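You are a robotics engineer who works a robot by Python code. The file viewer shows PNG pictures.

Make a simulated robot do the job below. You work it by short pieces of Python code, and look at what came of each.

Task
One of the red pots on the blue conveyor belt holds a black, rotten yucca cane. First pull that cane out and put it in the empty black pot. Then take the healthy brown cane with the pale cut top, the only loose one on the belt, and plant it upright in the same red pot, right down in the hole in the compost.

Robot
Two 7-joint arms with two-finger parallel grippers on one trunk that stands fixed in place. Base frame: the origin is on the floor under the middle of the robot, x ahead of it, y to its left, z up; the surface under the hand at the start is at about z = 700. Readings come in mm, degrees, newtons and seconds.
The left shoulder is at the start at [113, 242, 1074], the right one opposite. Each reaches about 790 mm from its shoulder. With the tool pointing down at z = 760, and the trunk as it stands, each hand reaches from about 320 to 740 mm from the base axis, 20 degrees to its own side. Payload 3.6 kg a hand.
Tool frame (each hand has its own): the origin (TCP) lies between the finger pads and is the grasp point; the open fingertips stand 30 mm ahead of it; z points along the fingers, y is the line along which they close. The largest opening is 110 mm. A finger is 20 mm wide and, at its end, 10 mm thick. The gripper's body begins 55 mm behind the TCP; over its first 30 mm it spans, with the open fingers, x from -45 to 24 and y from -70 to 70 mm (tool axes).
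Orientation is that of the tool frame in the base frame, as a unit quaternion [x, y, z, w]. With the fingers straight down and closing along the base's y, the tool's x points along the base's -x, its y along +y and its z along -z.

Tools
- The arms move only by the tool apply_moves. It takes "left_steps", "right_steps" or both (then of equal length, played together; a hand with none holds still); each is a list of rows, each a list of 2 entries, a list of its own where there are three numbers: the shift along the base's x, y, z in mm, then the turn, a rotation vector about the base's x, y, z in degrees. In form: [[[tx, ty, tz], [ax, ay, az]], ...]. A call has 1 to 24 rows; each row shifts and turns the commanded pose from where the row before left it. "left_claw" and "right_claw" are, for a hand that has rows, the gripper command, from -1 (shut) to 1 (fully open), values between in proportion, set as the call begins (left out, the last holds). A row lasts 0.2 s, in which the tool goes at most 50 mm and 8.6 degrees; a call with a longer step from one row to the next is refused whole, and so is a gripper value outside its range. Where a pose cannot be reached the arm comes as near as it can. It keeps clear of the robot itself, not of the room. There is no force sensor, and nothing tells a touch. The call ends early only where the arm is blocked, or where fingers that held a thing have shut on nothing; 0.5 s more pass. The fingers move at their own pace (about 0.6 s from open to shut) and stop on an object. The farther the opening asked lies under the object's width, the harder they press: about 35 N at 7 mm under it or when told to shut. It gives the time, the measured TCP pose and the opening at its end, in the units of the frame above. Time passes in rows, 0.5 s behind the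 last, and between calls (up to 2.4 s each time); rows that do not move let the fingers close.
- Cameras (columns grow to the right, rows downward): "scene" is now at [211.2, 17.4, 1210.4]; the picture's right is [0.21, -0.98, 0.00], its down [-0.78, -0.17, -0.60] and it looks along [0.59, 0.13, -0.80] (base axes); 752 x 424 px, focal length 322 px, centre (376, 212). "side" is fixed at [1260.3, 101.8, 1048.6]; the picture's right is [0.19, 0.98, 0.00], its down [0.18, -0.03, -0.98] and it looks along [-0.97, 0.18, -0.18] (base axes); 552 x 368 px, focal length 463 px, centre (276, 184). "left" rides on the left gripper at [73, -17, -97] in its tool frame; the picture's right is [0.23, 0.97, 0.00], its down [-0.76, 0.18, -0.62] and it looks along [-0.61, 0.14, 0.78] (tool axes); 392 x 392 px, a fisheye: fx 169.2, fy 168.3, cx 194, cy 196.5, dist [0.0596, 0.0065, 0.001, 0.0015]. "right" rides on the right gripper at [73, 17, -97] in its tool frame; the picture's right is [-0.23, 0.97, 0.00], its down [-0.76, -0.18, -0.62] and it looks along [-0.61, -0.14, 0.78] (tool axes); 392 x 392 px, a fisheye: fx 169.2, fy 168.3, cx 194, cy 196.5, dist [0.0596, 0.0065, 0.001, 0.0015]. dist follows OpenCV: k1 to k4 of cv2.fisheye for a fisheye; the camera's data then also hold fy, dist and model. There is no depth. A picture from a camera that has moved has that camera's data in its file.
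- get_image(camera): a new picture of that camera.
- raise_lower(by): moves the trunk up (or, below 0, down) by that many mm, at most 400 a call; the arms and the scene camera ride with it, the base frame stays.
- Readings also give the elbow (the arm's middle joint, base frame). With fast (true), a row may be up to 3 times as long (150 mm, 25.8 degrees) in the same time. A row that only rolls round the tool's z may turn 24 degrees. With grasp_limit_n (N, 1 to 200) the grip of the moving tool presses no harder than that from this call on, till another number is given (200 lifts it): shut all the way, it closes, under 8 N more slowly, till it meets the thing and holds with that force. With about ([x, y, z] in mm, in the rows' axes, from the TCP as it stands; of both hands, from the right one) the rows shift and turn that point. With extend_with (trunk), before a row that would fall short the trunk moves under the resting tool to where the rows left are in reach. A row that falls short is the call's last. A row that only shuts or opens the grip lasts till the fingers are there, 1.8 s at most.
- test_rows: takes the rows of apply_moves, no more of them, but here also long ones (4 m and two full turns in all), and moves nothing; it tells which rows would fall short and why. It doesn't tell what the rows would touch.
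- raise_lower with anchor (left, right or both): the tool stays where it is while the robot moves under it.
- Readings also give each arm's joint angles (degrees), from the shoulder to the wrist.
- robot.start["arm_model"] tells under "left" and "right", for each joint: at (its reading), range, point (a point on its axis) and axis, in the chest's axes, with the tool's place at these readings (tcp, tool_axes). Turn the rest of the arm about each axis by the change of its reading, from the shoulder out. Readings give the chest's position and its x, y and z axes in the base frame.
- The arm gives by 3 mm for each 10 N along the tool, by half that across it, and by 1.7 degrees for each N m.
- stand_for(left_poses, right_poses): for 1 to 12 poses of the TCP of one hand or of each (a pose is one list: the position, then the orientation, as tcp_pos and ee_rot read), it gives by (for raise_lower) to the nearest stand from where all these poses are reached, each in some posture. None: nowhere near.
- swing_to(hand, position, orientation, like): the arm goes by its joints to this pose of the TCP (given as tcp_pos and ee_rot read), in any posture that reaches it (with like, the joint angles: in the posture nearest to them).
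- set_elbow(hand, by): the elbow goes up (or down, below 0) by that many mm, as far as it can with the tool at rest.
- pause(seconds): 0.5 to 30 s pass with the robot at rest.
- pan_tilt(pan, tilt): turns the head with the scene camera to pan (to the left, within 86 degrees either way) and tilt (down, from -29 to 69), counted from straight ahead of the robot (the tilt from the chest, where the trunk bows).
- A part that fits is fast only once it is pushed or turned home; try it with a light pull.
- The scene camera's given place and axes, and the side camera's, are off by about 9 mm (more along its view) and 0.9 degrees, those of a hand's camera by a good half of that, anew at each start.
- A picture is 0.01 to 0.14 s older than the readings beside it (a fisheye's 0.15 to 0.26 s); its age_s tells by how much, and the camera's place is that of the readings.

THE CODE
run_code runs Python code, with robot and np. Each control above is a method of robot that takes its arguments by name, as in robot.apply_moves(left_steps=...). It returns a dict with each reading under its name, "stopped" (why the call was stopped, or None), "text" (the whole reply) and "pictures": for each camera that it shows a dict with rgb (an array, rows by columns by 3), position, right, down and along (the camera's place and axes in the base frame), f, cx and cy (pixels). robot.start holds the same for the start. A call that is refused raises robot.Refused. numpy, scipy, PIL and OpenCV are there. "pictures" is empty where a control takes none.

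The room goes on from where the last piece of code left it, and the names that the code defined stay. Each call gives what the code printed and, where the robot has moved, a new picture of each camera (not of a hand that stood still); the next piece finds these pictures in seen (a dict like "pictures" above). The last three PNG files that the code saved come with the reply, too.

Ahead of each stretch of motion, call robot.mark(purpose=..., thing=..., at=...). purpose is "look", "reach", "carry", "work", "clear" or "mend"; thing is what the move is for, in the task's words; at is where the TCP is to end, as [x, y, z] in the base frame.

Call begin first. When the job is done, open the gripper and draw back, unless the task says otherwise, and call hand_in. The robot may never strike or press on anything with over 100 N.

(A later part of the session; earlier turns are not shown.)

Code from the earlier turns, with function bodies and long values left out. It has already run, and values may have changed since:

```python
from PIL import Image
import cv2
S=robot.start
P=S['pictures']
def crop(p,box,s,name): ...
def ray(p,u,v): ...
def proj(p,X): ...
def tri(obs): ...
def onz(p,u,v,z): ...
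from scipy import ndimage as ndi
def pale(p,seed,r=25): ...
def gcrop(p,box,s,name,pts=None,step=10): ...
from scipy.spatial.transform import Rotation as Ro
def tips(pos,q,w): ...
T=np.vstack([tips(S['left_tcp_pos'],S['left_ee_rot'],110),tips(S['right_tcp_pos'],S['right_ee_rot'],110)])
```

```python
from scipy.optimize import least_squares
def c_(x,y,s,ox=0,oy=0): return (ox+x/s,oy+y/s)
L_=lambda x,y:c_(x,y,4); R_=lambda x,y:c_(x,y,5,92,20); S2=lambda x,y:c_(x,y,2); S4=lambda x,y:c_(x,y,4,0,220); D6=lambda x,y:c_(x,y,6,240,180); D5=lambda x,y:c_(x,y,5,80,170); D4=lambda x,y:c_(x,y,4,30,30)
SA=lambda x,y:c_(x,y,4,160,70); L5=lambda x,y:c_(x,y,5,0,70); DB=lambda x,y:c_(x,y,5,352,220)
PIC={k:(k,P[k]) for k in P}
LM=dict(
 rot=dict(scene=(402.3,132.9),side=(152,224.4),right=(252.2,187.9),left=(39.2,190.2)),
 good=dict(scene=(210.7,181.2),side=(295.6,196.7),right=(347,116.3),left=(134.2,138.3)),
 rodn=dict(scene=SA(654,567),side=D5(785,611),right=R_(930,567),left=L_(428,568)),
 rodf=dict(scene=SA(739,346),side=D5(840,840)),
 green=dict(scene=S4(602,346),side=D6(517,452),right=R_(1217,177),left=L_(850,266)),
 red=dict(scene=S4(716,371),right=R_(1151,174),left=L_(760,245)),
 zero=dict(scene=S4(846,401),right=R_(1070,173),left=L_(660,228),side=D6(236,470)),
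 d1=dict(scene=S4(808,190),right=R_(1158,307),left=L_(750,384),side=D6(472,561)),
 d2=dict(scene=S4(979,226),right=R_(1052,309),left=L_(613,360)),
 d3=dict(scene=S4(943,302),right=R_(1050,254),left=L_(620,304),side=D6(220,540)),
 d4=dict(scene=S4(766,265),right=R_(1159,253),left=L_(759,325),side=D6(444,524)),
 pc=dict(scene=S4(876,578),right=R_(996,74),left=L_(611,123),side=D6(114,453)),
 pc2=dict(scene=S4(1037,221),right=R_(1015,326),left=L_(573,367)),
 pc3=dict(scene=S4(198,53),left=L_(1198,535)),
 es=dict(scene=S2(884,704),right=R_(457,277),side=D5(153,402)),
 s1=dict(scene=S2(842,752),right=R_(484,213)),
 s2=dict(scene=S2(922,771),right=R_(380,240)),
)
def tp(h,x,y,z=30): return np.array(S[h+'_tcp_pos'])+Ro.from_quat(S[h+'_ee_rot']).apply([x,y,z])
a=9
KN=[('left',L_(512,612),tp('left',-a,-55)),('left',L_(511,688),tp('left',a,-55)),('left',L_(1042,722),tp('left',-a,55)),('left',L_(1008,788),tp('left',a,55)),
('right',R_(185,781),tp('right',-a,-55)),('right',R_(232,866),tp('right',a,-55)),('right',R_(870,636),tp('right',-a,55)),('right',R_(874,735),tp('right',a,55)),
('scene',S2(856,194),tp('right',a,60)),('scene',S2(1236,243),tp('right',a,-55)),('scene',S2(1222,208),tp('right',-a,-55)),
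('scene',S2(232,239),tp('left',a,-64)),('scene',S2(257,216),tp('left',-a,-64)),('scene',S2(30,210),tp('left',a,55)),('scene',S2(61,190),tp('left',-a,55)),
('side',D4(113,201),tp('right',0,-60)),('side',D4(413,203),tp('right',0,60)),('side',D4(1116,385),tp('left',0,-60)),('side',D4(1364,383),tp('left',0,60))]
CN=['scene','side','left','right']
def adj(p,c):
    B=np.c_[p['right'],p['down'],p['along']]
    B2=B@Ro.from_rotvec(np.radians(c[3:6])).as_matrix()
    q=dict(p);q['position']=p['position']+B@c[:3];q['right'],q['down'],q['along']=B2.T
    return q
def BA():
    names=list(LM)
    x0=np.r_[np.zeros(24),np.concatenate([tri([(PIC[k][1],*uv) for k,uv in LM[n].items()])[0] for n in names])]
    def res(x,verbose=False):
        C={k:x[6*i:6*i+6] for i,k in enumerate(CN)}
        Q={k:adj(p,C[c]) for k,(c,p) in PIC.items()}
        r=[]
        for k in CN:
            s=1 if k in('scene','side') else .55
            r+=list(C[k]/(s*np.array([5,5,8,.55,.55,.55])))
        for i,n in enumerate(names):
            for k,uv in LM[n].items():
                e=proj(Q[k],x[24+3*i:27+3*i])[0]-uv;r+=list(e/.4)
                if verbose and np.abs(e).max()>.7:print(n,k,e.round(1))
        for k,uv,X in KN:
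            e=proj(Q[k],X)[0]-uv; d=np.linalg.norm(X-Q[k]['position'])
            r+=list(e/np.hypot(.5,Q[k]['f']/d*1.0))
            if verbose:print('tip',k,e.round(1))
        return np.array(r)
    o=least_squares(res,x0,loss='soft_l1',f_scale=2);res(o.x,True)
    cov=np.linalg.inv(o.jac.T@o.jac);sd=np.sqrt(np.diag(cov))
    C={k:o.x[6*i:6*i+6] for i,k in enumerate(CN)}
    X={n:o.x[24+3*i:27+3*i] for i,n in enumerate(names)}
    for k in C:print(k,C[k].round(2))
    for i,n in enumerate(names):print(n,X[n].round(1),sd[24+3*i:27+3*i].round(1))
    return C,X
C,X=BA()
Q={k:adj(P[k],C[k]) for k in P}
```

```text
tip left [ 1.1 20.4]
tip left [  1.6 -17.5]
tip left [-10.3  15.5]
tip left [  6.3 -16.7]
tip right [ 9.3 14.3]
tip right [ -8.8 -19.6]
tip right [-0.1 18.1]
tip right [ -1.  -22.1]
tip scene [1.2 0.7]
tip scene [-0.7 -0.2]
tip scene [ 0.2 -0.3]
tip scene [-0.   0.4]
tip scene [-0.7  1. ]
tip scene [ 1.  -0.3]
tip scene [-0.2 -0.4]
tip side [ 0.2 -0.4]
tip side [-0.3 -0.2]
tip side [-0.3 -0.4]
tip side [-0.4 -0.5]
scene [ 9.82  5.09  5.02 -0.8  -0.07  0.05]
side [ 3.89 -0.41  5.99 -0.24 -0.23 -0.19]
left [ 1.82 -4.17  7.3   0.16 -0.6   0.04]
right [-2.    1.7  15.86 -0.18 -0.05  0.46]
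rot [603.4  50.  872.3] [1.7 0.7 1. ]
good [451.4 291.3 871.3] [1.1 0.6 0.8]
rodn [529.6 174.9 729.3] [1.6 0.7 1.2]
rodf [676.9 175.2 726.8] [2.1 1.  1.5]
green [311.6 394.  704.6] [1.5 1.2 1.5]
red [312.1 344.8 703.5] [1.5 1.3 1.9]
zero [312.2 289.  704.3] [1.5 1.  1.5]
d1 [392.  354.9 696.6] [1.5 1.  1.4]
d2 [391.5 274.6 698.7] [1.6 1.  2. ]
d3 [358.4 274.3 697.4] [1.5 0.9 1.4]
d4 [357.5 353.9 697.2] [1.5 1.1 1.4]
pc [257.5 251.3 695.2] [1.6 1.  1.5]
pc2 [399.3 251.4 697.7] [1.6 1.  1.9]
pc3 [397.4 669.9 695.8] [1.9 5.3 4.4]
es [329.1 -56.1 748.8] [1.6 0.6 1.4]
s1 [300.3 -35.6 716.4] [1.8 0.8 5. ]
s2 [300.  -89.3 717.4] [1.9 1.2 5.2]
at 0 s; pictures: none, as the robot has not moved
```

```python
KN[:8]=[('left',L_(512,612),tp('left',a,-55)),('left',L_(511,688),tp('left',-a,-55)),('left',L_(1042,722),tp('left',a,55)),('left',L_(1008,788),tp('left',-a,55)),
('right',R_(185,781),tp('right',a,-55)),('right',R_(232,866),tp('right',-a,-55)),('right',R_(870,636),tp('right',a,55)),('right',R_(874,735),tp('right',-a,55))]
C,X=BA()
Q={k:adj(P[k],C[k]) for k in P}
th=np.linspace(0,2*np.pi,1441)
def circ(c,th=th): return np.c_[c[0]+c[3]*np.cos(th),c[1]+c[3]*np.sin(th),np.full(len(th),c[2])]
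def fitc(obs,c0,zfix=None):
    def res(c):
        r=[]
        for p,pts in obs:
            uv=proj(p,circ(c))
            for q in pts:
                i=np.argmin(np.linalg.norm(uv[:-1]-q,axis=1));t=uv[i+1]-uv[i];t/=np.linalg.norm(t);e=q-uv[i]
                r.append(t[0]*e[1]-t[1]*e[0])
        if zfix is not None:r.append((c[2]-zfix)*10)
        return r
    o=least_squares(res,c0,diff_step=1e-4);return o.x.round(1),np.sqrt(np.mean(o.fun**2)).round(2)
redrim=[(Q['scene'],[SA(*q) for q in [(789,390),(810,465),(870,512),(980,533),(1070,505),(1120,450),(1137,395),(1110,330),(1060,293),(880,281),(815,322)]]),
(Q['side'],[D5(*q) for q in [(93,555),(636,510),(150,487),(560,447),(200,632),(350,643),(520,610)]]),
(Q['right'],[R_(*q) for q in [(632,770),(670,680),(770,636),(850,660),(660,835),(730,868),(865,805)]]),
(Q['left'],[L5(*q) for q in [(175,460),(200,398),(260,383),(340,420),(395,490),(200,535),(320,628)]])]
print('red rim',fitc(redrim,[600,55,805,72]))
blk=[(Q['scene'],[SA(*q) for q in [(73,190),(100,243),(170,259),(280,234),(360,178),(381,128),(340,80),(260,69),(160,95),(95,140)]]),
(Q['side'],[DB(*q) for q in [(136,270),(200,210),(320,194),(500,216),(640,265),(701,335),(640,395),(500,411),(300,383),(180,332)]]),
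(Q['left'],[L5(*q) for q in [(833,745),(880,675),(970,648),(1070,680),(1106,750),(1060,818),(970,842),(880,815)]]),
(Q['right'],[R_(*q) for q in [(1203,805),(1240,725),(1320,676),(1364,730),(1325,815),(1245,853)]])]
print('black rim',fitc(blk,[650,420,805,72]))
blkb=[(Q['scene'],[SA(*q) for q in [(230,368),(280,374),(340,360),(385,328),(400,295)]]),
(Q['side'],[DB(*q) for q in [(200,625),(280,680),(380,710),(470,716),(560,700)]]),
(Q['left'],[L5(*q) for q in [(900,605),(930,580),(975,571),(1020,583),(1045,607)]]),
(Q['right'],[R_(*q) for q in [(1150,715),(1170,670),(1220,641)]])]
print('black base',fitc(blkb,[650,420,700,55]))
hole=[(Q['scene'],[SA(*q) for q in [(886,385),(895,410),(930,437),(970,445),(1015,432),(1038,395),(1030,365),(897,350)]]),
(Q['right'],[R_(*q) for q in [(711,765),(725,728),(765,711),(805,722),(824,752),(722,795)]]),
(Q['side'],[D5(*q) for q in [(492,520),(470,548),(400,560),(320,555),(470,488)]])]
print('hole',fitc(hole,[600,55,800,32]))
gb=[(Q['scene'],[SA(*q) for q in [(320,732),(345,743),(380,736),(403,715),(411,690)]]),
(Q['side'],[D6(*q) for q in [(262,650),(290,665),(330,668),(375,664),(400,648)]]),
(Q['left'],[L5(*q) for q in [(765,190),(790,183),(815,195),(825,220)]]),
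(Q['right'],[R_(*q) for q in [(1046,410),(1055,385),(1075,375)]])]
print('good base',fitc(gb,[450,291,700,22]))
gt=[(Q['scene'],[SA(*q) for q in [(137,460),(150,485),(190,491),(240,475),(271,432),(250,404),(210,398),(165,417)]]),
(Q['side'],[D6(*q) for q in [(260,102),(406,100),(330,83),(330,121)]]),
(Q['left'],[L5(*q) for q in [(603,330),(620,288),(665,273),(715,293),(738,345),(720,392),(680,406),(625,382)]])]
print('good top',fitc(gt,[450,291,871,22]))
rt=[(Q['scene'],[SA(*q) for q in [(911,250),(930,278),(970,289),(1010,278),(1028,250),(1010,223),(970,214),(930,224)]]),
(Q['side'],[D5(*q) for q in [(277,280),(446,265),(360,253),(360,291)]]),
(Q['right'],[R_(*q) for q in [(756,843),(800,803),(846,835),(800,876)]])]
print('rot top',fitc(rt,[603,50,871,22]))
```

```text
tip left [1.7 0.9]
tip left [1.7 1. ]
tip left [-0.9 -0.4]
tip left [-0.6 -1.1]
tip right [ 0.8 -0.6]
tip right [ 0.2 -0.9]
tip right [-0.4 -0.3]
tip right [-1.1  0.1]
tip scene [1.6 0.6]
tip scene [-0.5 -0.4]
tip scene [ 0.3 -0.5]
tip scene [-0.   0.4]
tip scene [-0.7  1. ]
tip scene [ 0.9 -0.3]
tip scene [-0.4 -0.3]
tip side [ 0.1 -0.3]
tip side [-0.3 -0.2]
tip side [-0.2 -0.4]
tip side [-0.2 -0.4]
scene [ 9.34  5.43  5.01 -0.75 -0.01  0.07]
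side [ 3.81  0.85  7.08 -0.14 -0.24 -0.17]
left [ 1.07 -3.7   8.48  0.31 -0.61  0.04]
right [-1.92 -0.16 15.26 -0.33 -0.09  0.57]
rot [603.3  50.1 872.3] [1.4 0.7 1. ]
good [451.3 291.  871.6] [0.8 0.6 0.8]
rodn [529.5 174.8 729.7] [1.4 0.7 1.1]
rodf [677.  175.  727.2] [1.8 0.9 1.4]
green [312.  393.3 705.5] [1.3 1.1 1.4]
red [312.4 344.2 704.4] [1.3 1.1 1.8]
zero [312.4 288.6 705.1] [1.3 0.9 1.4]
d1 [392.1 354.3 697.4] [1.3 0.9 1.3]
d2 [391.6 274.1 699.6] [1.4 1.  1.9]
d3 [358.5 273.9 698.2] [1.3 0.8 1.3]
d4 [357.7 353.3 698. ] [1.3 1.  1.3]
pc [257.8 251.  696.2] [1.3 0.9 1.5]
pc2 [399.3 251.  698.5] [1.4 0.9 1.9]
pc3 [397.3 667.  697.8] [1.7 4.8 4.1]
es [328.9 -55.8 749.5] [1.3 0.6 1.4]
s1 [300.  -35.2 718.5] [1.5 0.7 4.9]
s2 [299.6 -88.6 719.8] [1.5 1.1 5. ]
red rim (array([603.2,  49.8, 796.5,  76.4]), np.float64(0.81))
black rim (array([684.8, 438.7, 797.3,  75.9]), np.float64(0.71))
black base (array([684.9, 438.1, 700.1,  56.7]), np.float64(0.3))
hole (array([603.3,  50. , 799.1,  33.4]), np.float64(0.81))
good base (array([451.6, 291.7, 698. ,  21.8]), np.float64(0.28))
good top (array([451.7, 290.7, 871.6,  21.9]), np.float64(0.33))
rot top (array([603.5,  50.2, 872.7,  22.5]), np.float64(0.44))
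at 0 s; pictures: none, as the robot has not moved
```

```python
R0=Ro.from_quat([0,1,0,0])
def ori(tilt,yaw): return Ro.from_euler('z',yaw,degrees=True)*Ro.from_euler('y',-tilt,degrees=True)*R0
def longrows(p,R,wps):
    rows=[]
    for q,Rq in wps:
        rows.append([list(map(float,np.array(q)-p)),list(map(float,(Rq*R.inv()).as_rotvec(degrees=True)))]);p=np.array(q,float);R=Rq
    return rows
for tilt in (0,15,25):
    Ra,Rb,Rc=ori(tilt,-15),ori(tilt,15),ori(tilt,5)
    w=[([603,50,930],Ra),([603,50,850],Ra),([603,50,970],Ra),([685,438,970],Rb),([685,438,845],Rb),([685,438,935],Rb),([451,291,935],Rc),([451,291,848],Rc),([451,291,975],Rc),([603,50,975],Ra),([603,50,850],Ra)]
    r=robot.test_rows(left_steps=longrows(np.array(S['left_tcp_pos']),R0,w))
    print(tilt,r['text'])
```

```text
0 left hand would fall short: row 4, 5, 6 (row 4: the arm is stretched; short by 13.0 mm and 1.0 degrees; another posture of the arm reaches the last pose; with extend_with the robot looks for a place from which the rows are in reach)
15 every row is in reach
25 every row is in reach
at 0 s; pictures: scene, side
```

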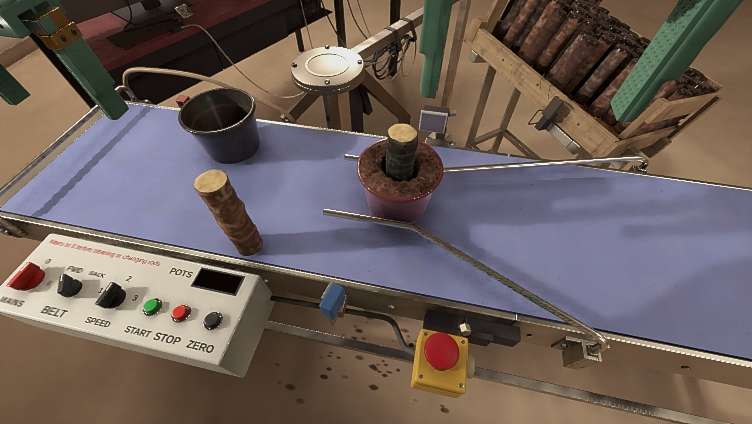

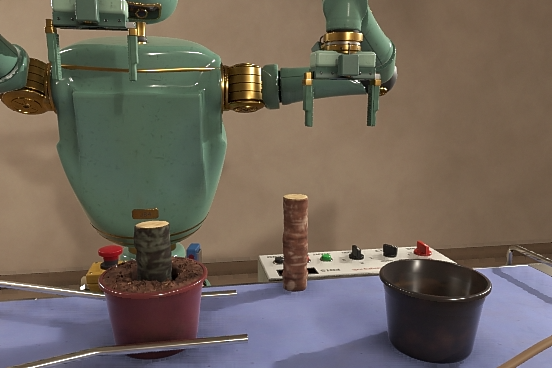

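```python
from scipy.spatial.transform import Slerp
cmd=dict(p=np.array(S['left_tcp_pos'],float),R=R0)
def path(wps,R1=None,n=None,vmax=40,rad=40,rs=(0,1)):
    pts=[cmd['p']]+[np.array(w,float) for w in wps]
    D=[pts[0]]
    for i in range(1,len(pts)-1):
        a_,b_,c__=pts[i-1],pts[i],pts[i+1]
        la,lc=np.linalg.norm(a_-b_),np.linalg.norm(c__-b_)
        p0=b_+(a_-b_)/la*min(rad,la*(1 if i==1 else .5));p2=b_+(c__-b_)/lc*min(rad,lc*(1 if i==len(pts)-2 else .5))
        D+=[(1-t)**2*p0+2*t*(1-t)*b_+t*t*p2 for t in np.linspace(0,1,30)]
    D=np.array(D+[pts[-1]]);s=np.r_[0,np.cumsum(np.linalg.norm(np.diff(D,axis=0),axis=1)+1e-9)]
    if n is None:n=max(3,int(np.ceil(s[-1]*1.5/vmax)))
    t=np.linspace(0,1,n+1);u=3*t**2-2*t**3
    Pp=np.array([np.interp(u*s[-1],s,D[:,k]) for k in range(3)]).T
    if R1 is None:R1=cmd['R']
    rv=(R1*cmd['R'].inv()).as_rotvec(degrees=True);ur=np.clip((u-rs[0])/(rs[1]-rs[0]),0,1)
    rows=[[list(map(float,Pp[i+1]-Pp[i])),list(map(float,rv*(ur[i+1]-ur[i])))] for i in range(n)]
    return rows,pts[-1],R1
def go(wps,R1=None,claw=None,lim=None,**k):
    rows,p,R=path(wps,R1,**k);kw={}
    if claw is not None:kw['left_claw']=claw
    if lim is not None:kw['grasp_limit_n']=lim
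    r=robot.apply_moves(left_steps=rows,**kw);cmd['p'],cmd['R']=p,R
    show(r);return r
def show(r):
    print(r['stopped'],r['clock'],r['left_tcp_pos'],r['left_ee_rot'],r['left_width'],r['left_joint angles'],r['left_elbow'],'cmd',cmd['p'],'rot err',(Ro.from_quat(r['left_ee_rot'])*cmd['R'].inv()).as_rotvec(degrees=True).round(2))
cl=lambda w:w/55-1
Ra=ori(15,-15)
robot.mark(purpose='reach',thing='the black, rotten yucca cane',at=[603.4,50,848])
r1=go([[603.4,50,975],[603.4,50,915]],Ra,claw=cl(84),rad=60,vmax=44)
```

```text
None 4.0 [602.8, 51.9, 916.2] [0.129, 0.983, -0.019, 0.129] 84.1 [96.2, 17.7, -72.7, 86.6, 107.2, -115.5, 88.1] [416.7, 306.8, 1037.3] cmd [603.4  50.  915. ] rot err [-0.22  0.08  0.02]
at 4 s; pictures: scene, left, side
```

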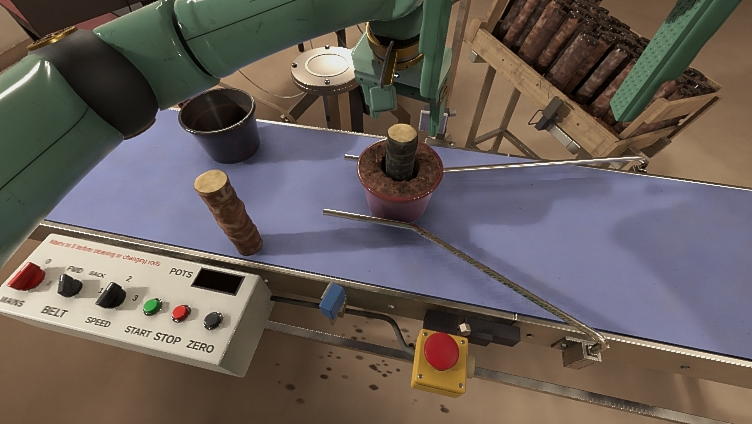

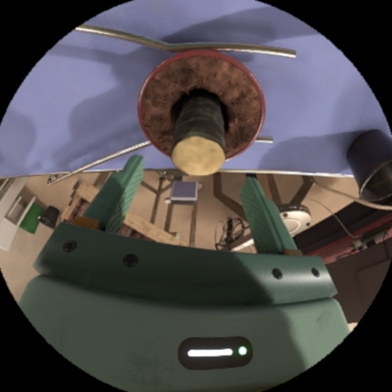

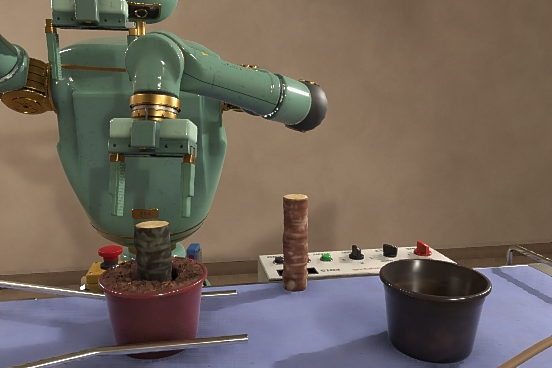

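```python
V1=dict(seen)
q=adj(V1['left'],C['left'])
t36=np.linspace(0,2*np.pi,37)
pts=np.vstack([circ([603.4,50.1,872.5,22],t36),circ([603.3,50,797,75.5],t36),circ([603.3,50,798,33],t36),tips(r1['left_tcp_pos'],r1['left_ee_rot'],84),[X['rodn'],X['rodf']]])
gcrop(q,(100,30,310,200),6,'a.png',proj(q,pts))
gcrop(V1['side'],(90,150,230,300),7,'b.png',proj(Q['side'],pts))
print(r1['chest position'],V1['scene']['position'])
```

```text
[93.6, 0.5, 1079.7] [ 211.1   17.2 1210.8]
at 4 s; pictures: a.png, b.png
```

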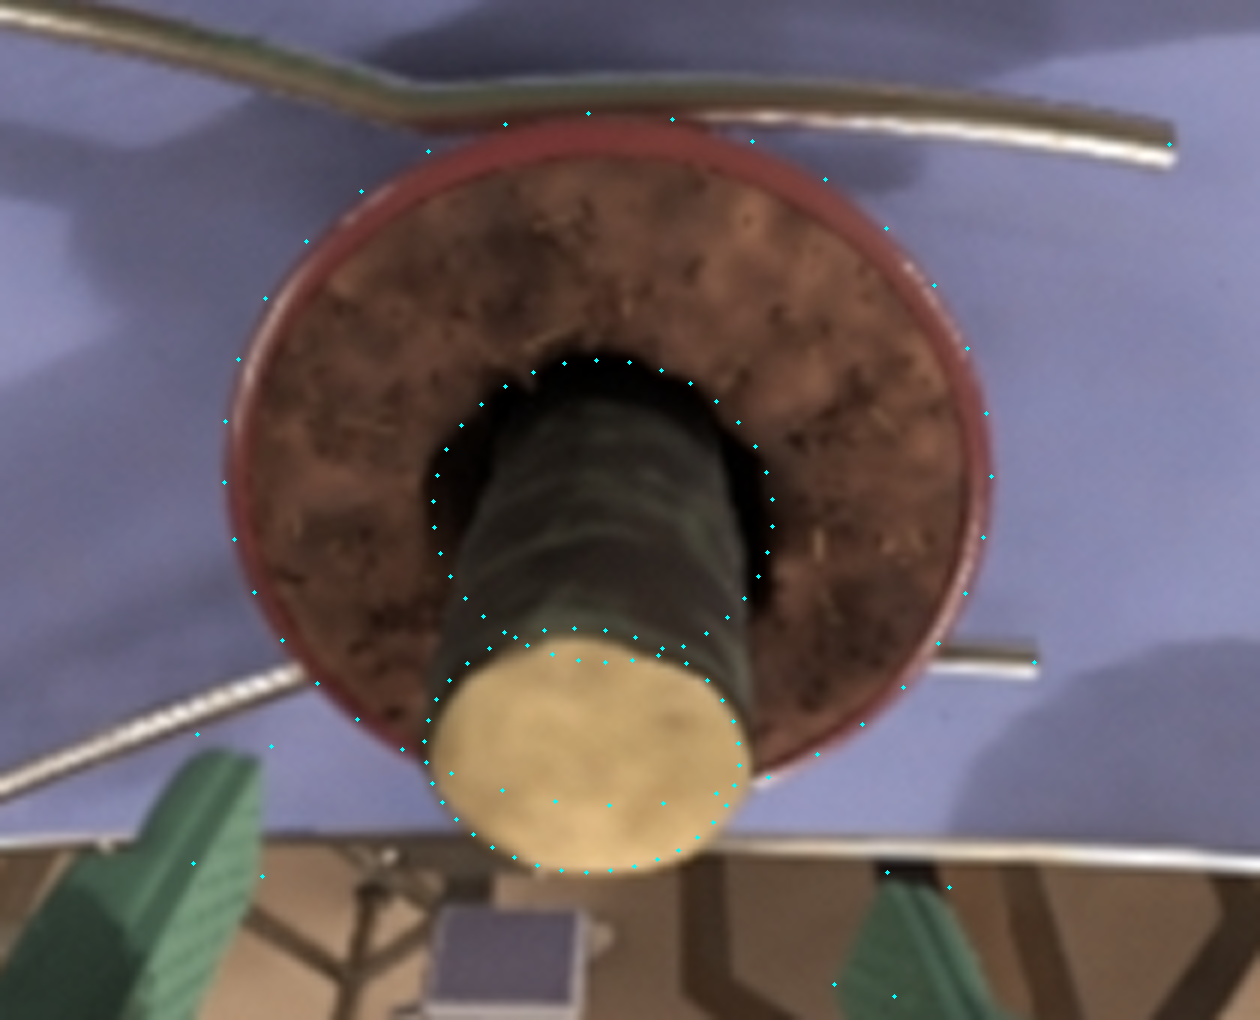

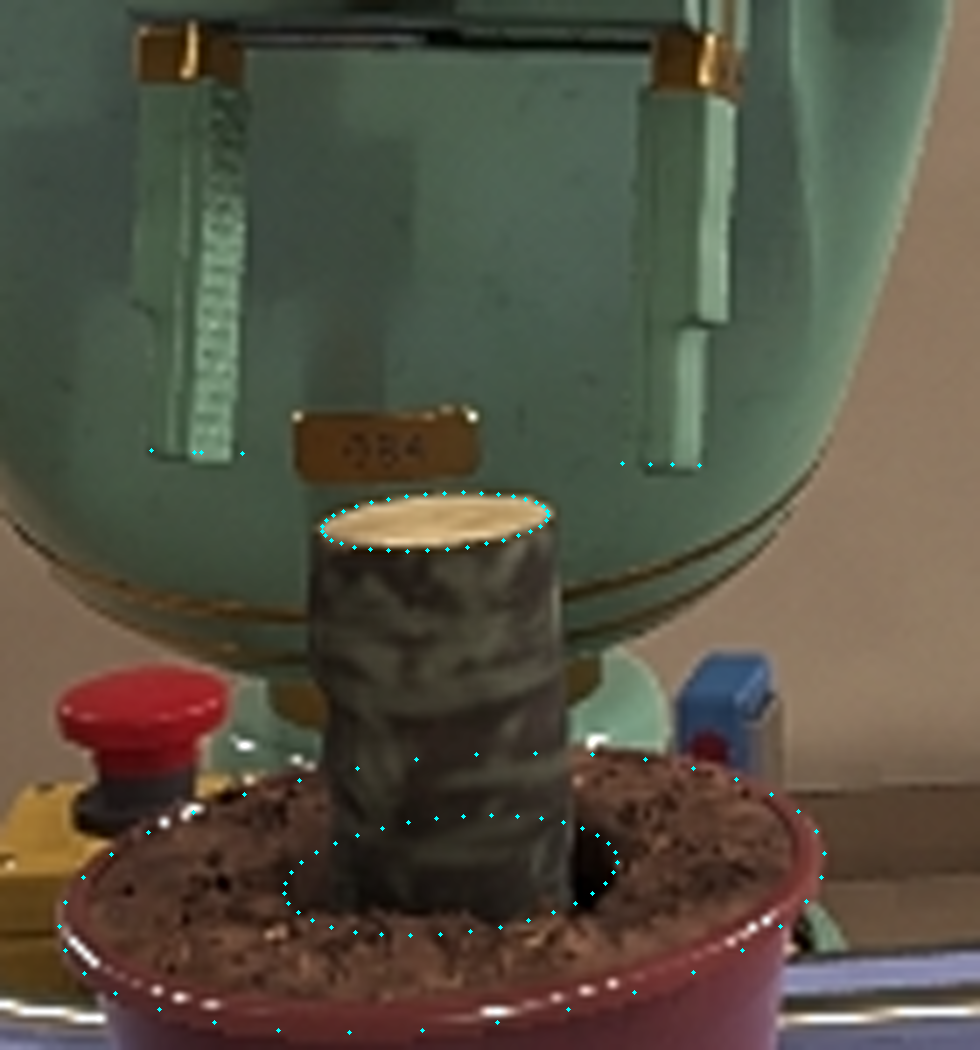

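```python
r=go([[604,49.5,848]],n=5)
Z=[[0,0,0],[0,0,0]]
r2=robot.apply_moves(left_steps=[Z],left_claw=-1,grasp_limit_n=28);show(r2)
```

```text
None 5.5 [603.9, 49.5, 849.8] [0.129, 0.983, -0.019, 0.129] 84.1 [88.5, 17.5, -73.9, 85.9, 96.9, -108.7, 83.8] [408.6, 310.2, 995.6] cmd [604.   49.5 848. ] rot err [-0.22  0.08  0.02]
None 6.6 [604.4, 49.5, 851.1] [0.129, 0.983, -0.019, 0.128] 49.5 [88.6, 17.6, -73.9, 85.9, 97.0, -108.8, 83.8] [406.9, 310.6, 997.3] cmd [604.   49.5 848. ] rot err [-0.21  0.19  0.01]
at 7 s; pictures: scene, left, side
```

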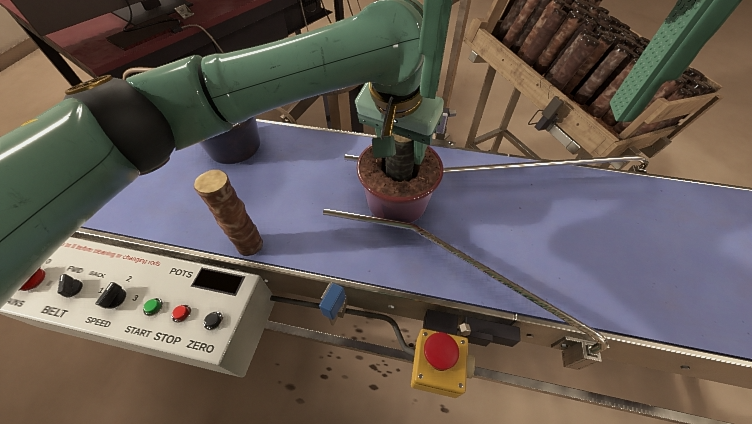

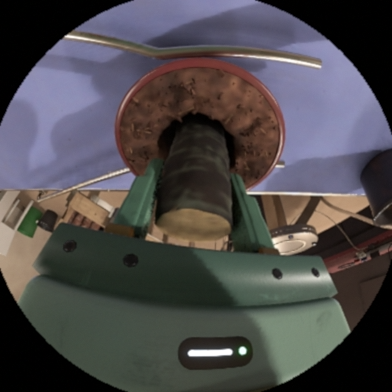

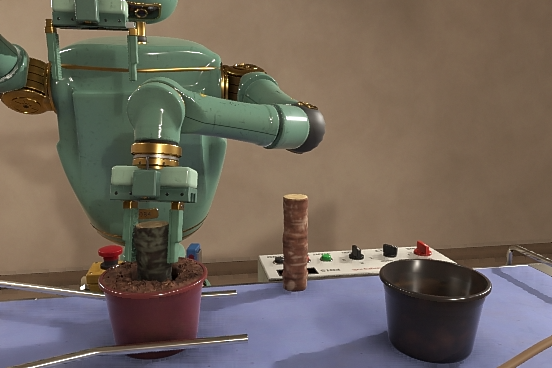

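```python
V2=dict(seen)
print(r2['chest position'])
robot.mark(purpose='work',thing='pull the rotten cane out of the red pot',at=[604,49.5,975])
r=go([[604,49.5,873]],n=3)
```

```text
[93.6, 0.4, 1079.7]
None 7.6 [604.8, 49.1, 874.9] [0.129, 0.983, -0.019, 0.128] 49.5 [91.6, 17.6, -73.6, 86.2, 101.0, -111.3, 85.4] [413.8, 309.1, 1011.5] cmd [604.   49.5 873. ] rot err [-0.21  0.19  0.01]
at 8 s; pictures: scene, left, side
```

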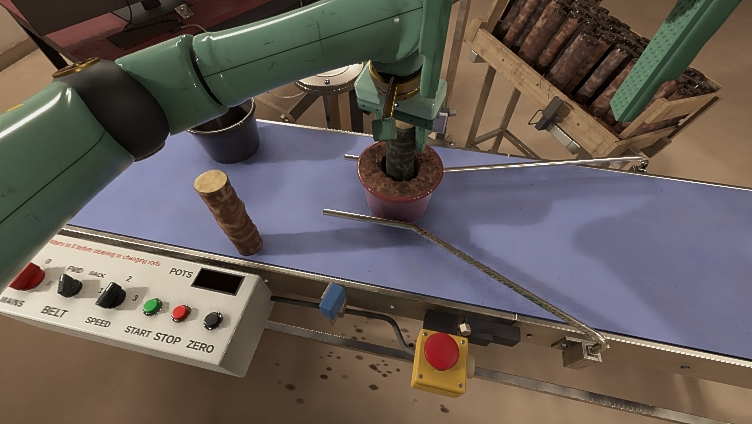

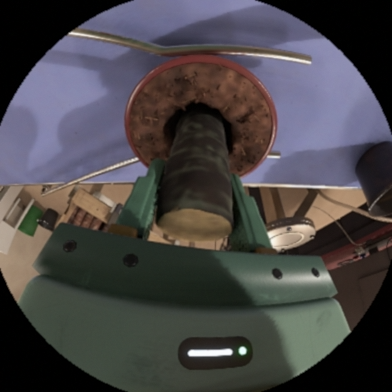

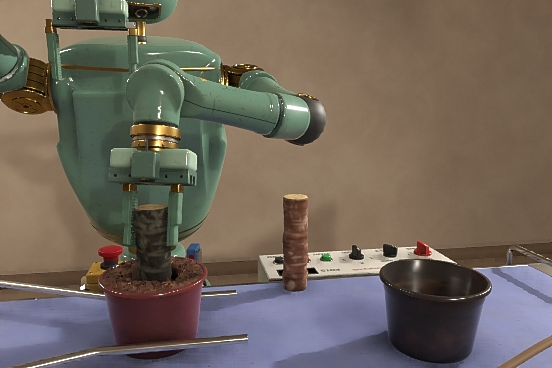

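```python
Rb=ori(15,10)
w=[[604,49.5,988],[685,438.3,988],[685,438.3,958]]
rows,_,_=path(w,Rb,rad=30,vmax=42,rs=(.2,.95))
t=robot.test_rows(left_steps=rows);print(len(rows),t['text'])
if 'every row' in t['text']:
    robot.mark(purpose='carry',thing='the rotten cane into the empty black pot',at=[685,438.3,845])
    r3=go(w,Rb,rad=30,vmax=42,rs=(.2,.95))
```

```text
19 every row is in reach
None 12.3 [684.7, 438.7, 959.1] [-0.087, 0.988, 0.01, 0.128] 49.5 [99.2, 43.5, -60.3, 54.8, 105.0, -115.0, 54.5] [361.5, 439.6, 1063.7] cmd [685.  438.3 958. ] rot err [-0.19  0.22  0.05]
at 12 s; pictures: scene, left, side
```

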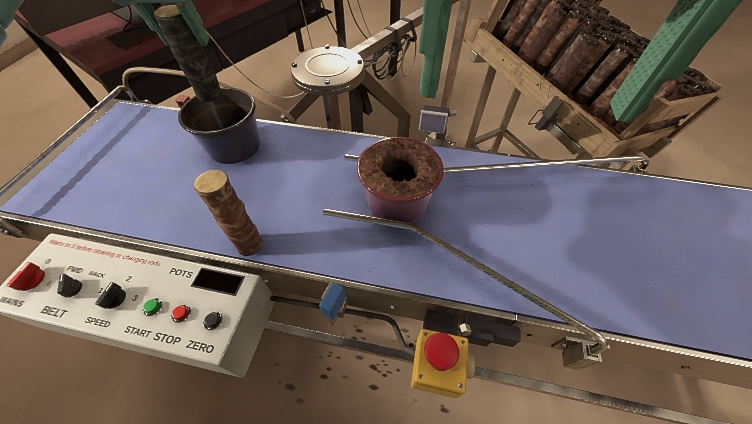

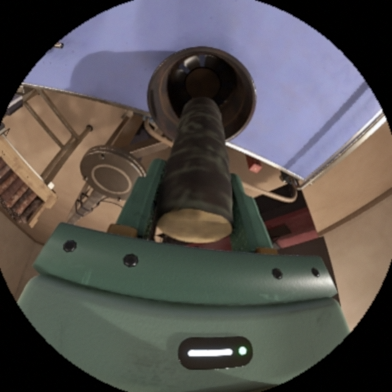

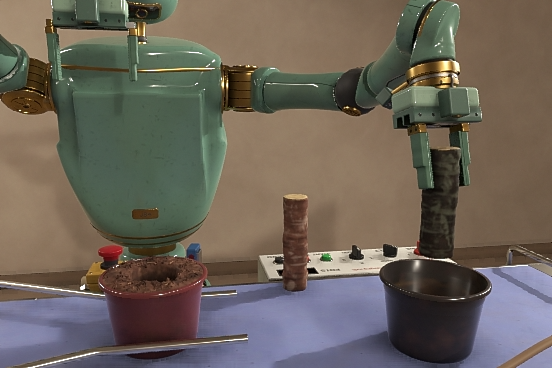

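```python
V3=dict(seen)
q=adj(V3['left'],C['left']);qs=adj(V3['scene'],C['scene'])
pts=np.vstack([circ([684,438.7,980.5,22],t36),circ([684,438.7,820,22],t36),circ([685,438.5,797.5,75.5],t36)])
gcrop(V3['side'],(370,130,500,310),6,'b.png',proj(Q['side'],pts))
gcrop(V3['scene'],(140,0,280,170),6,'c.png',proj(qs,pts))
qq=dict(q);qq['rgb']=(255*(q['rgb']/255.)**.55).astype(np.uint8)
gcrop(qq,(135,35,270,160),8,'a.png',proj(q,np.vstack([pts,circ([685,438.5,703,53],t36)])))
```

```text
at 12 s; pictures: b.png, c.png, a.png
```

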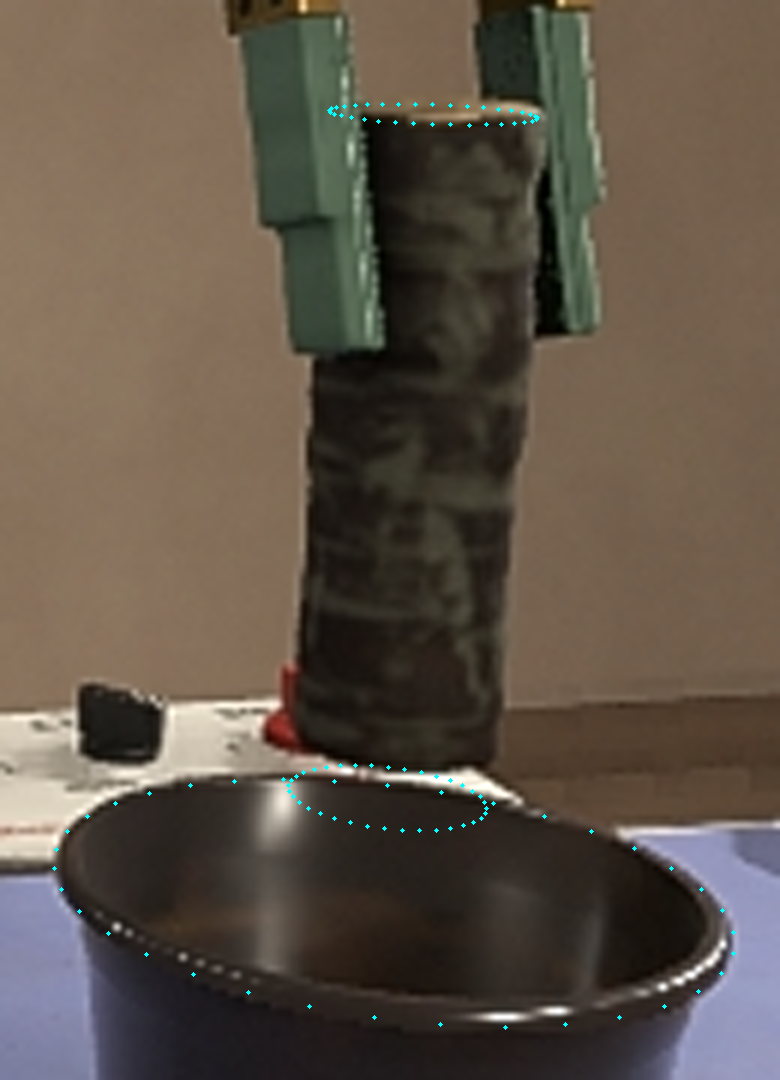

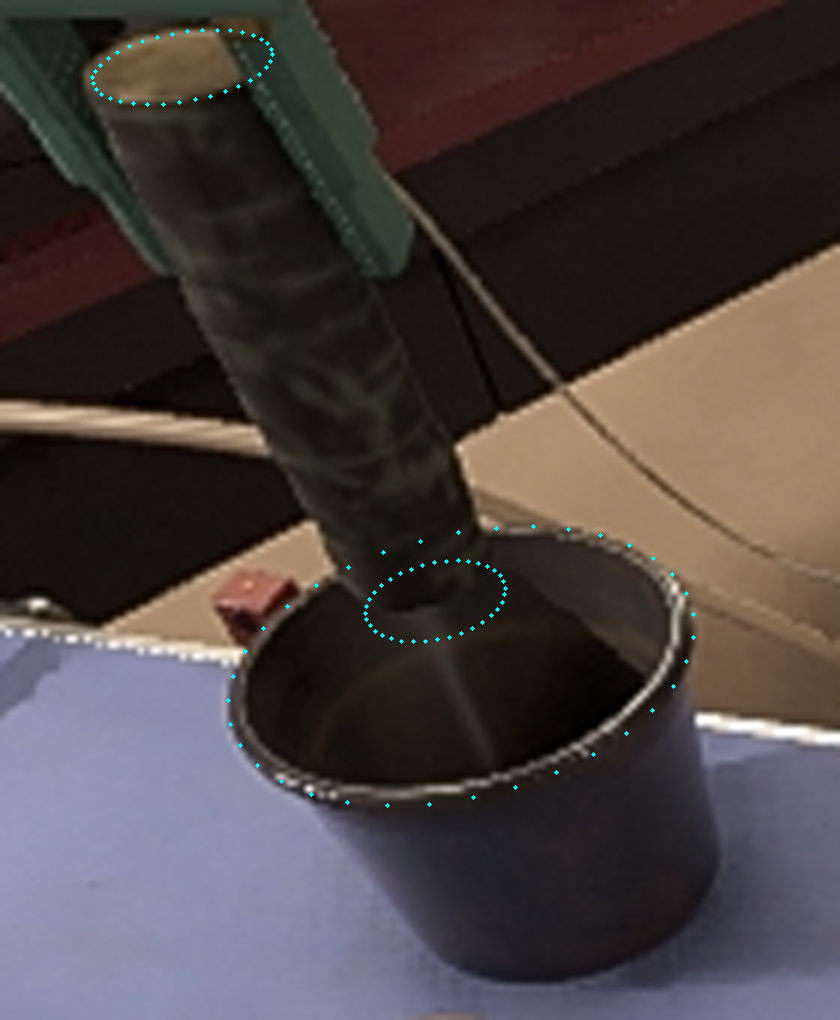

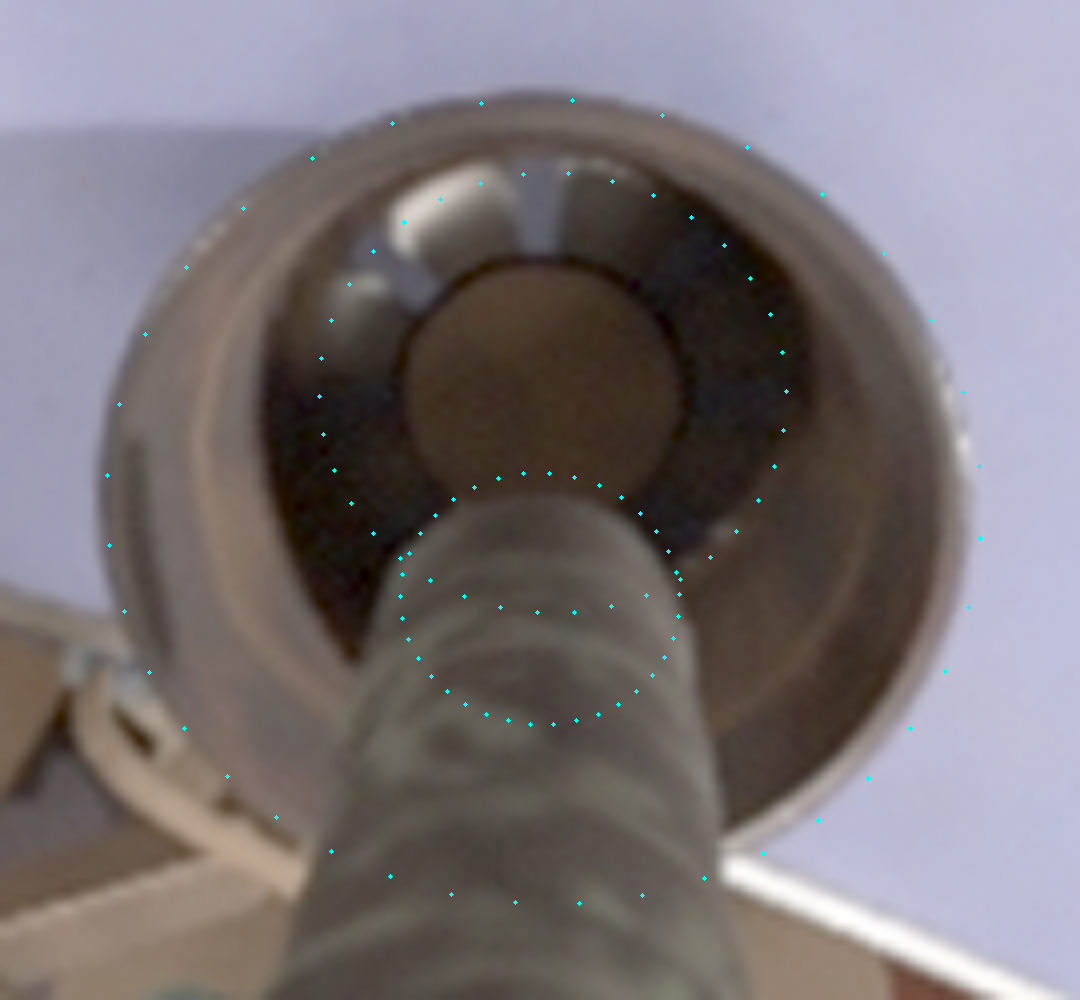

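```python
ob=[(Q['side'],[c_(x,y,6,370,130) for x,y in [(298,738),(320,753),(370,764),(430,769),(480,765),(497,750)]]),
(qs,[c_(x,y,6,140,0) for x,y in [(360,600),(400,610),(440,603)]]),
(q,[c_(x,y,8,135,35) for x,y in [(420,540),(470,505),(540,492),(610,506),(660,545)]])]
print(fitc(ob,[684,438.7,835,22]))
ob=[(q,[c_(x,y,8,135,35) for x,y in [(403,390),(440,300),(540,260),(640,300),(683,390),(660,470),(425,470)]])]
for z in (700,705,710,720):print(fitc(ob,[684,438.7,z,30],zfix=z))
ob=[(q,[c_(x,y,8,135,35) for x,y in [(98,480),(170,270),(330,145),(540,91),(750,145),(900,280),(971,480),(900,720),(780,828),(170,710),(280,835)]])]
print(fitc(ob,[684,438.7,797,75],zfix=797))
```

```text
(array([683.2, 439.1, 834.4,  23.4]), np.float64(0.36))
(array([685.1, 436.1, 700. ,  32.2]), np.float64(0.14))
(array([683.8, 435.6, 705. ,  31.7]), np.float64(0.14))
(array([682.4, 435.2, 710. ,  31.2]), np.float64(0.14))
(array([679.8, 434.3, 720. ,  30.3]), np.float64(0.14))
(array([685. , 436.6, 797. ,  75.5]), np.float64(0.55))
at 12 s; pictures: none, as the robot has not moved
```

```python
r4=go([[685.5,437,827]],n=8)
```

```text
None 14.3 [684.8, 436.3, 829.7] [-0.086, 0.988, 0.01, 0.129] 49.5 [84.7, 43.5, -59.7, 55.5, 93.7, -95.8, 46.4] [347.0, 435.4, 1002.7] cmd [685.5 437.  827. ] rot err [-0.16  0.11 -0.07]
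at 14 s; pictures: scene, left, side
```

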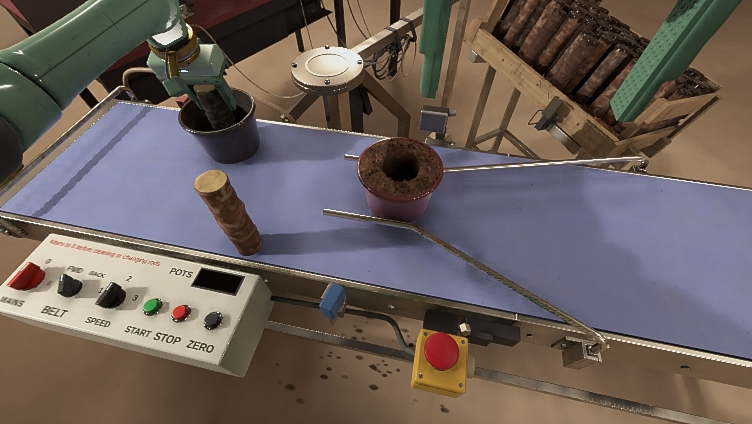

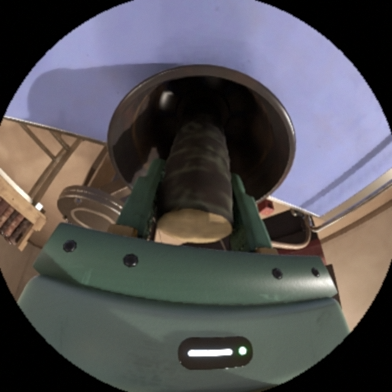

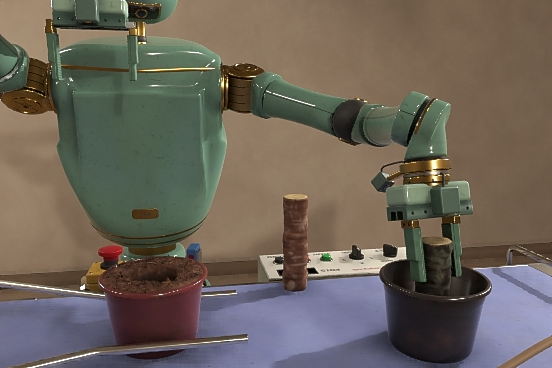

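```python
V4=dict(seen)
q=adj(V4['left'],C['left'])
z=r4['left_tcp_pos'][2]
pts=np.vstack([circ([684.5,437.5,z+21.4,22],t36),circ([685,437.5,797.5,75.5],t36)])
gcrop(V4['side'],(370,190,500,368),6,'b.png',proj(Q['side'],pts))
qq=dict(q);qq['rgb']=(255*(q['rgb']/255.)**.55).astype(np.uint8)
gcrop(qq,(90,50,310,260),5,'a.png',proj(q,np.vstack([pts,circ([684.5,436,703,32],t36)])))
```

```text
at 14 s; pictures: b.png, a.png
```

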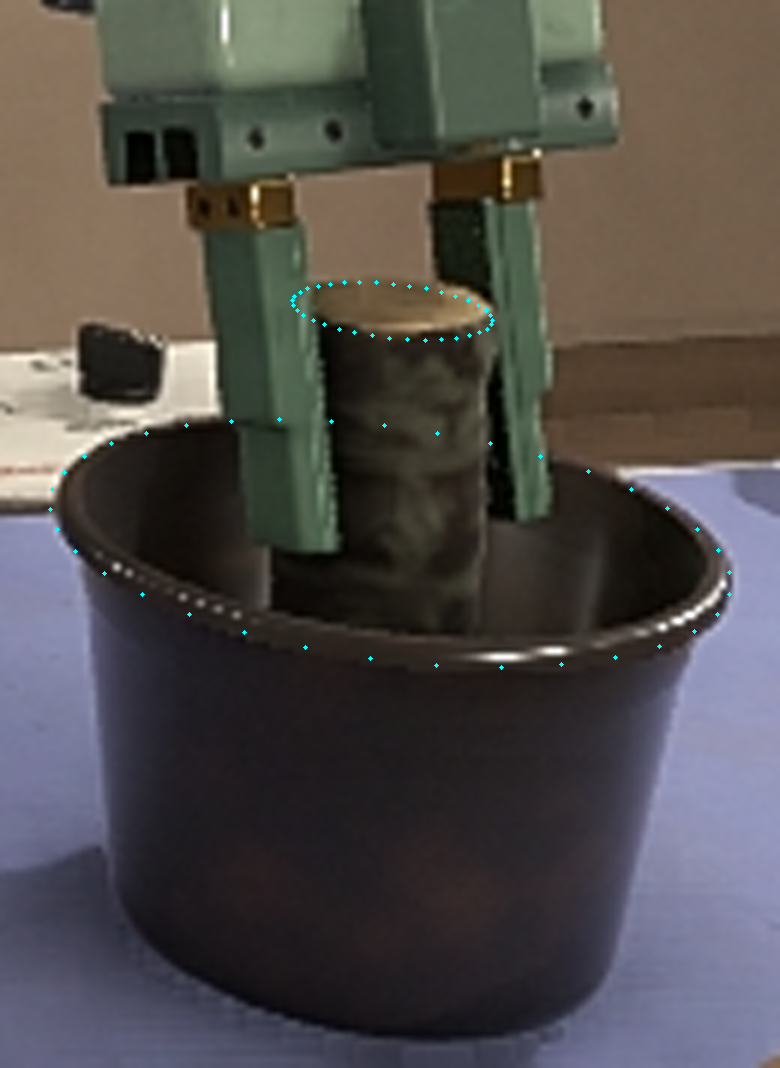

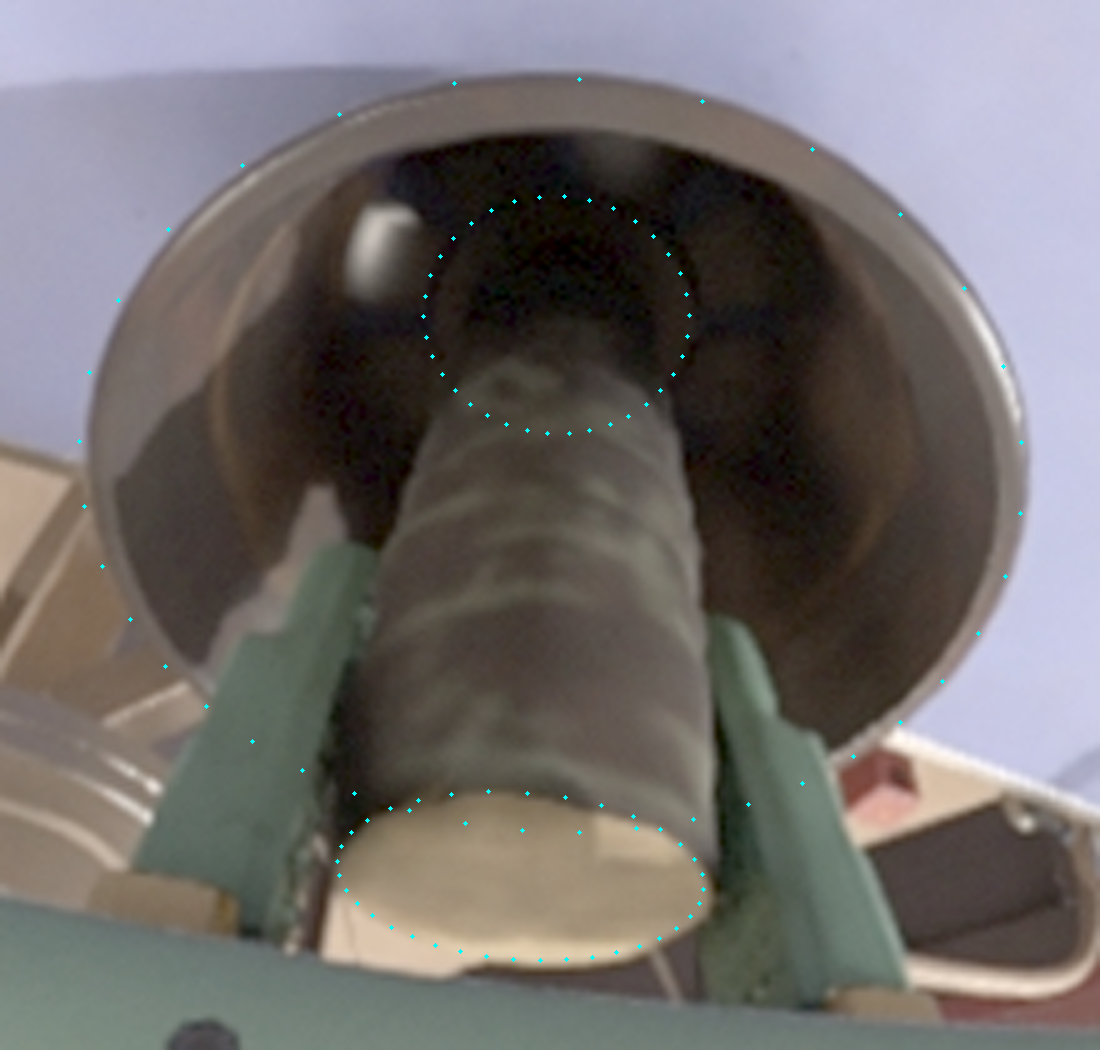

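```python
Rc=ori(15,0)
w=[[685.5,437,950],[451.5,291,950],[451.5,291,915]]
rows,_,_=path(w,Rc,rad=50,vmax=42,rs=(.2,.95))
t=robot.test_rows(left_steps=rows);print(len(rows),t['text'])
if 'every row' in t['text']:
    robot.mark(purpose='clear',thing='the rotten cane in the black pot',at=[685.5,437,827])
    r=robot.apply_moves(left_steps=[Z],left_claw=cl(80));show(r)
    robot.mark(purpose='reach',thing='the healthy brown cane',at=[451.5,291,847])
    r5=go(w,Rc,rad=50,vmax=42,rs=(.2,.95))
    q=adj(robot.get_image(camera='left')['pictures']['left'],C['left'])
    pts=np.vstack([circ([451.5,291,871.6,22],t36),circ([451.5,291,700,22],t36)])
    gcrop(q,(120,40,280,200),6,'a.png',proj(q,pts))
```

```text
15 every row is in reach
None 15.0 [683.9, 436.6, 827.2] [-0.086, 0.988, 0.01, 0.128] 80.2 [84.5, 43.5, -59.8, 55.6, 93.6, -95.7, 46.5] [347.5, 438.0, 1003.8] cmd [685.5 437.  827. ] rot err [-0.17  0.22 -0.07]
None 18.7 [451.3, 293.4, 917.6] [0.001, 0.992, -0.003, 0.129] 80.2 [88.2, 70.7, -65.0, 132.8, 116.3, -113.3, 96.8] [238.0, 524.2, 1047.1] cmd [451.5 291.  915. ] rot err [-0.33  0.18 -0.16]
at 19 s; pictures: scene, left, side, a.png
```

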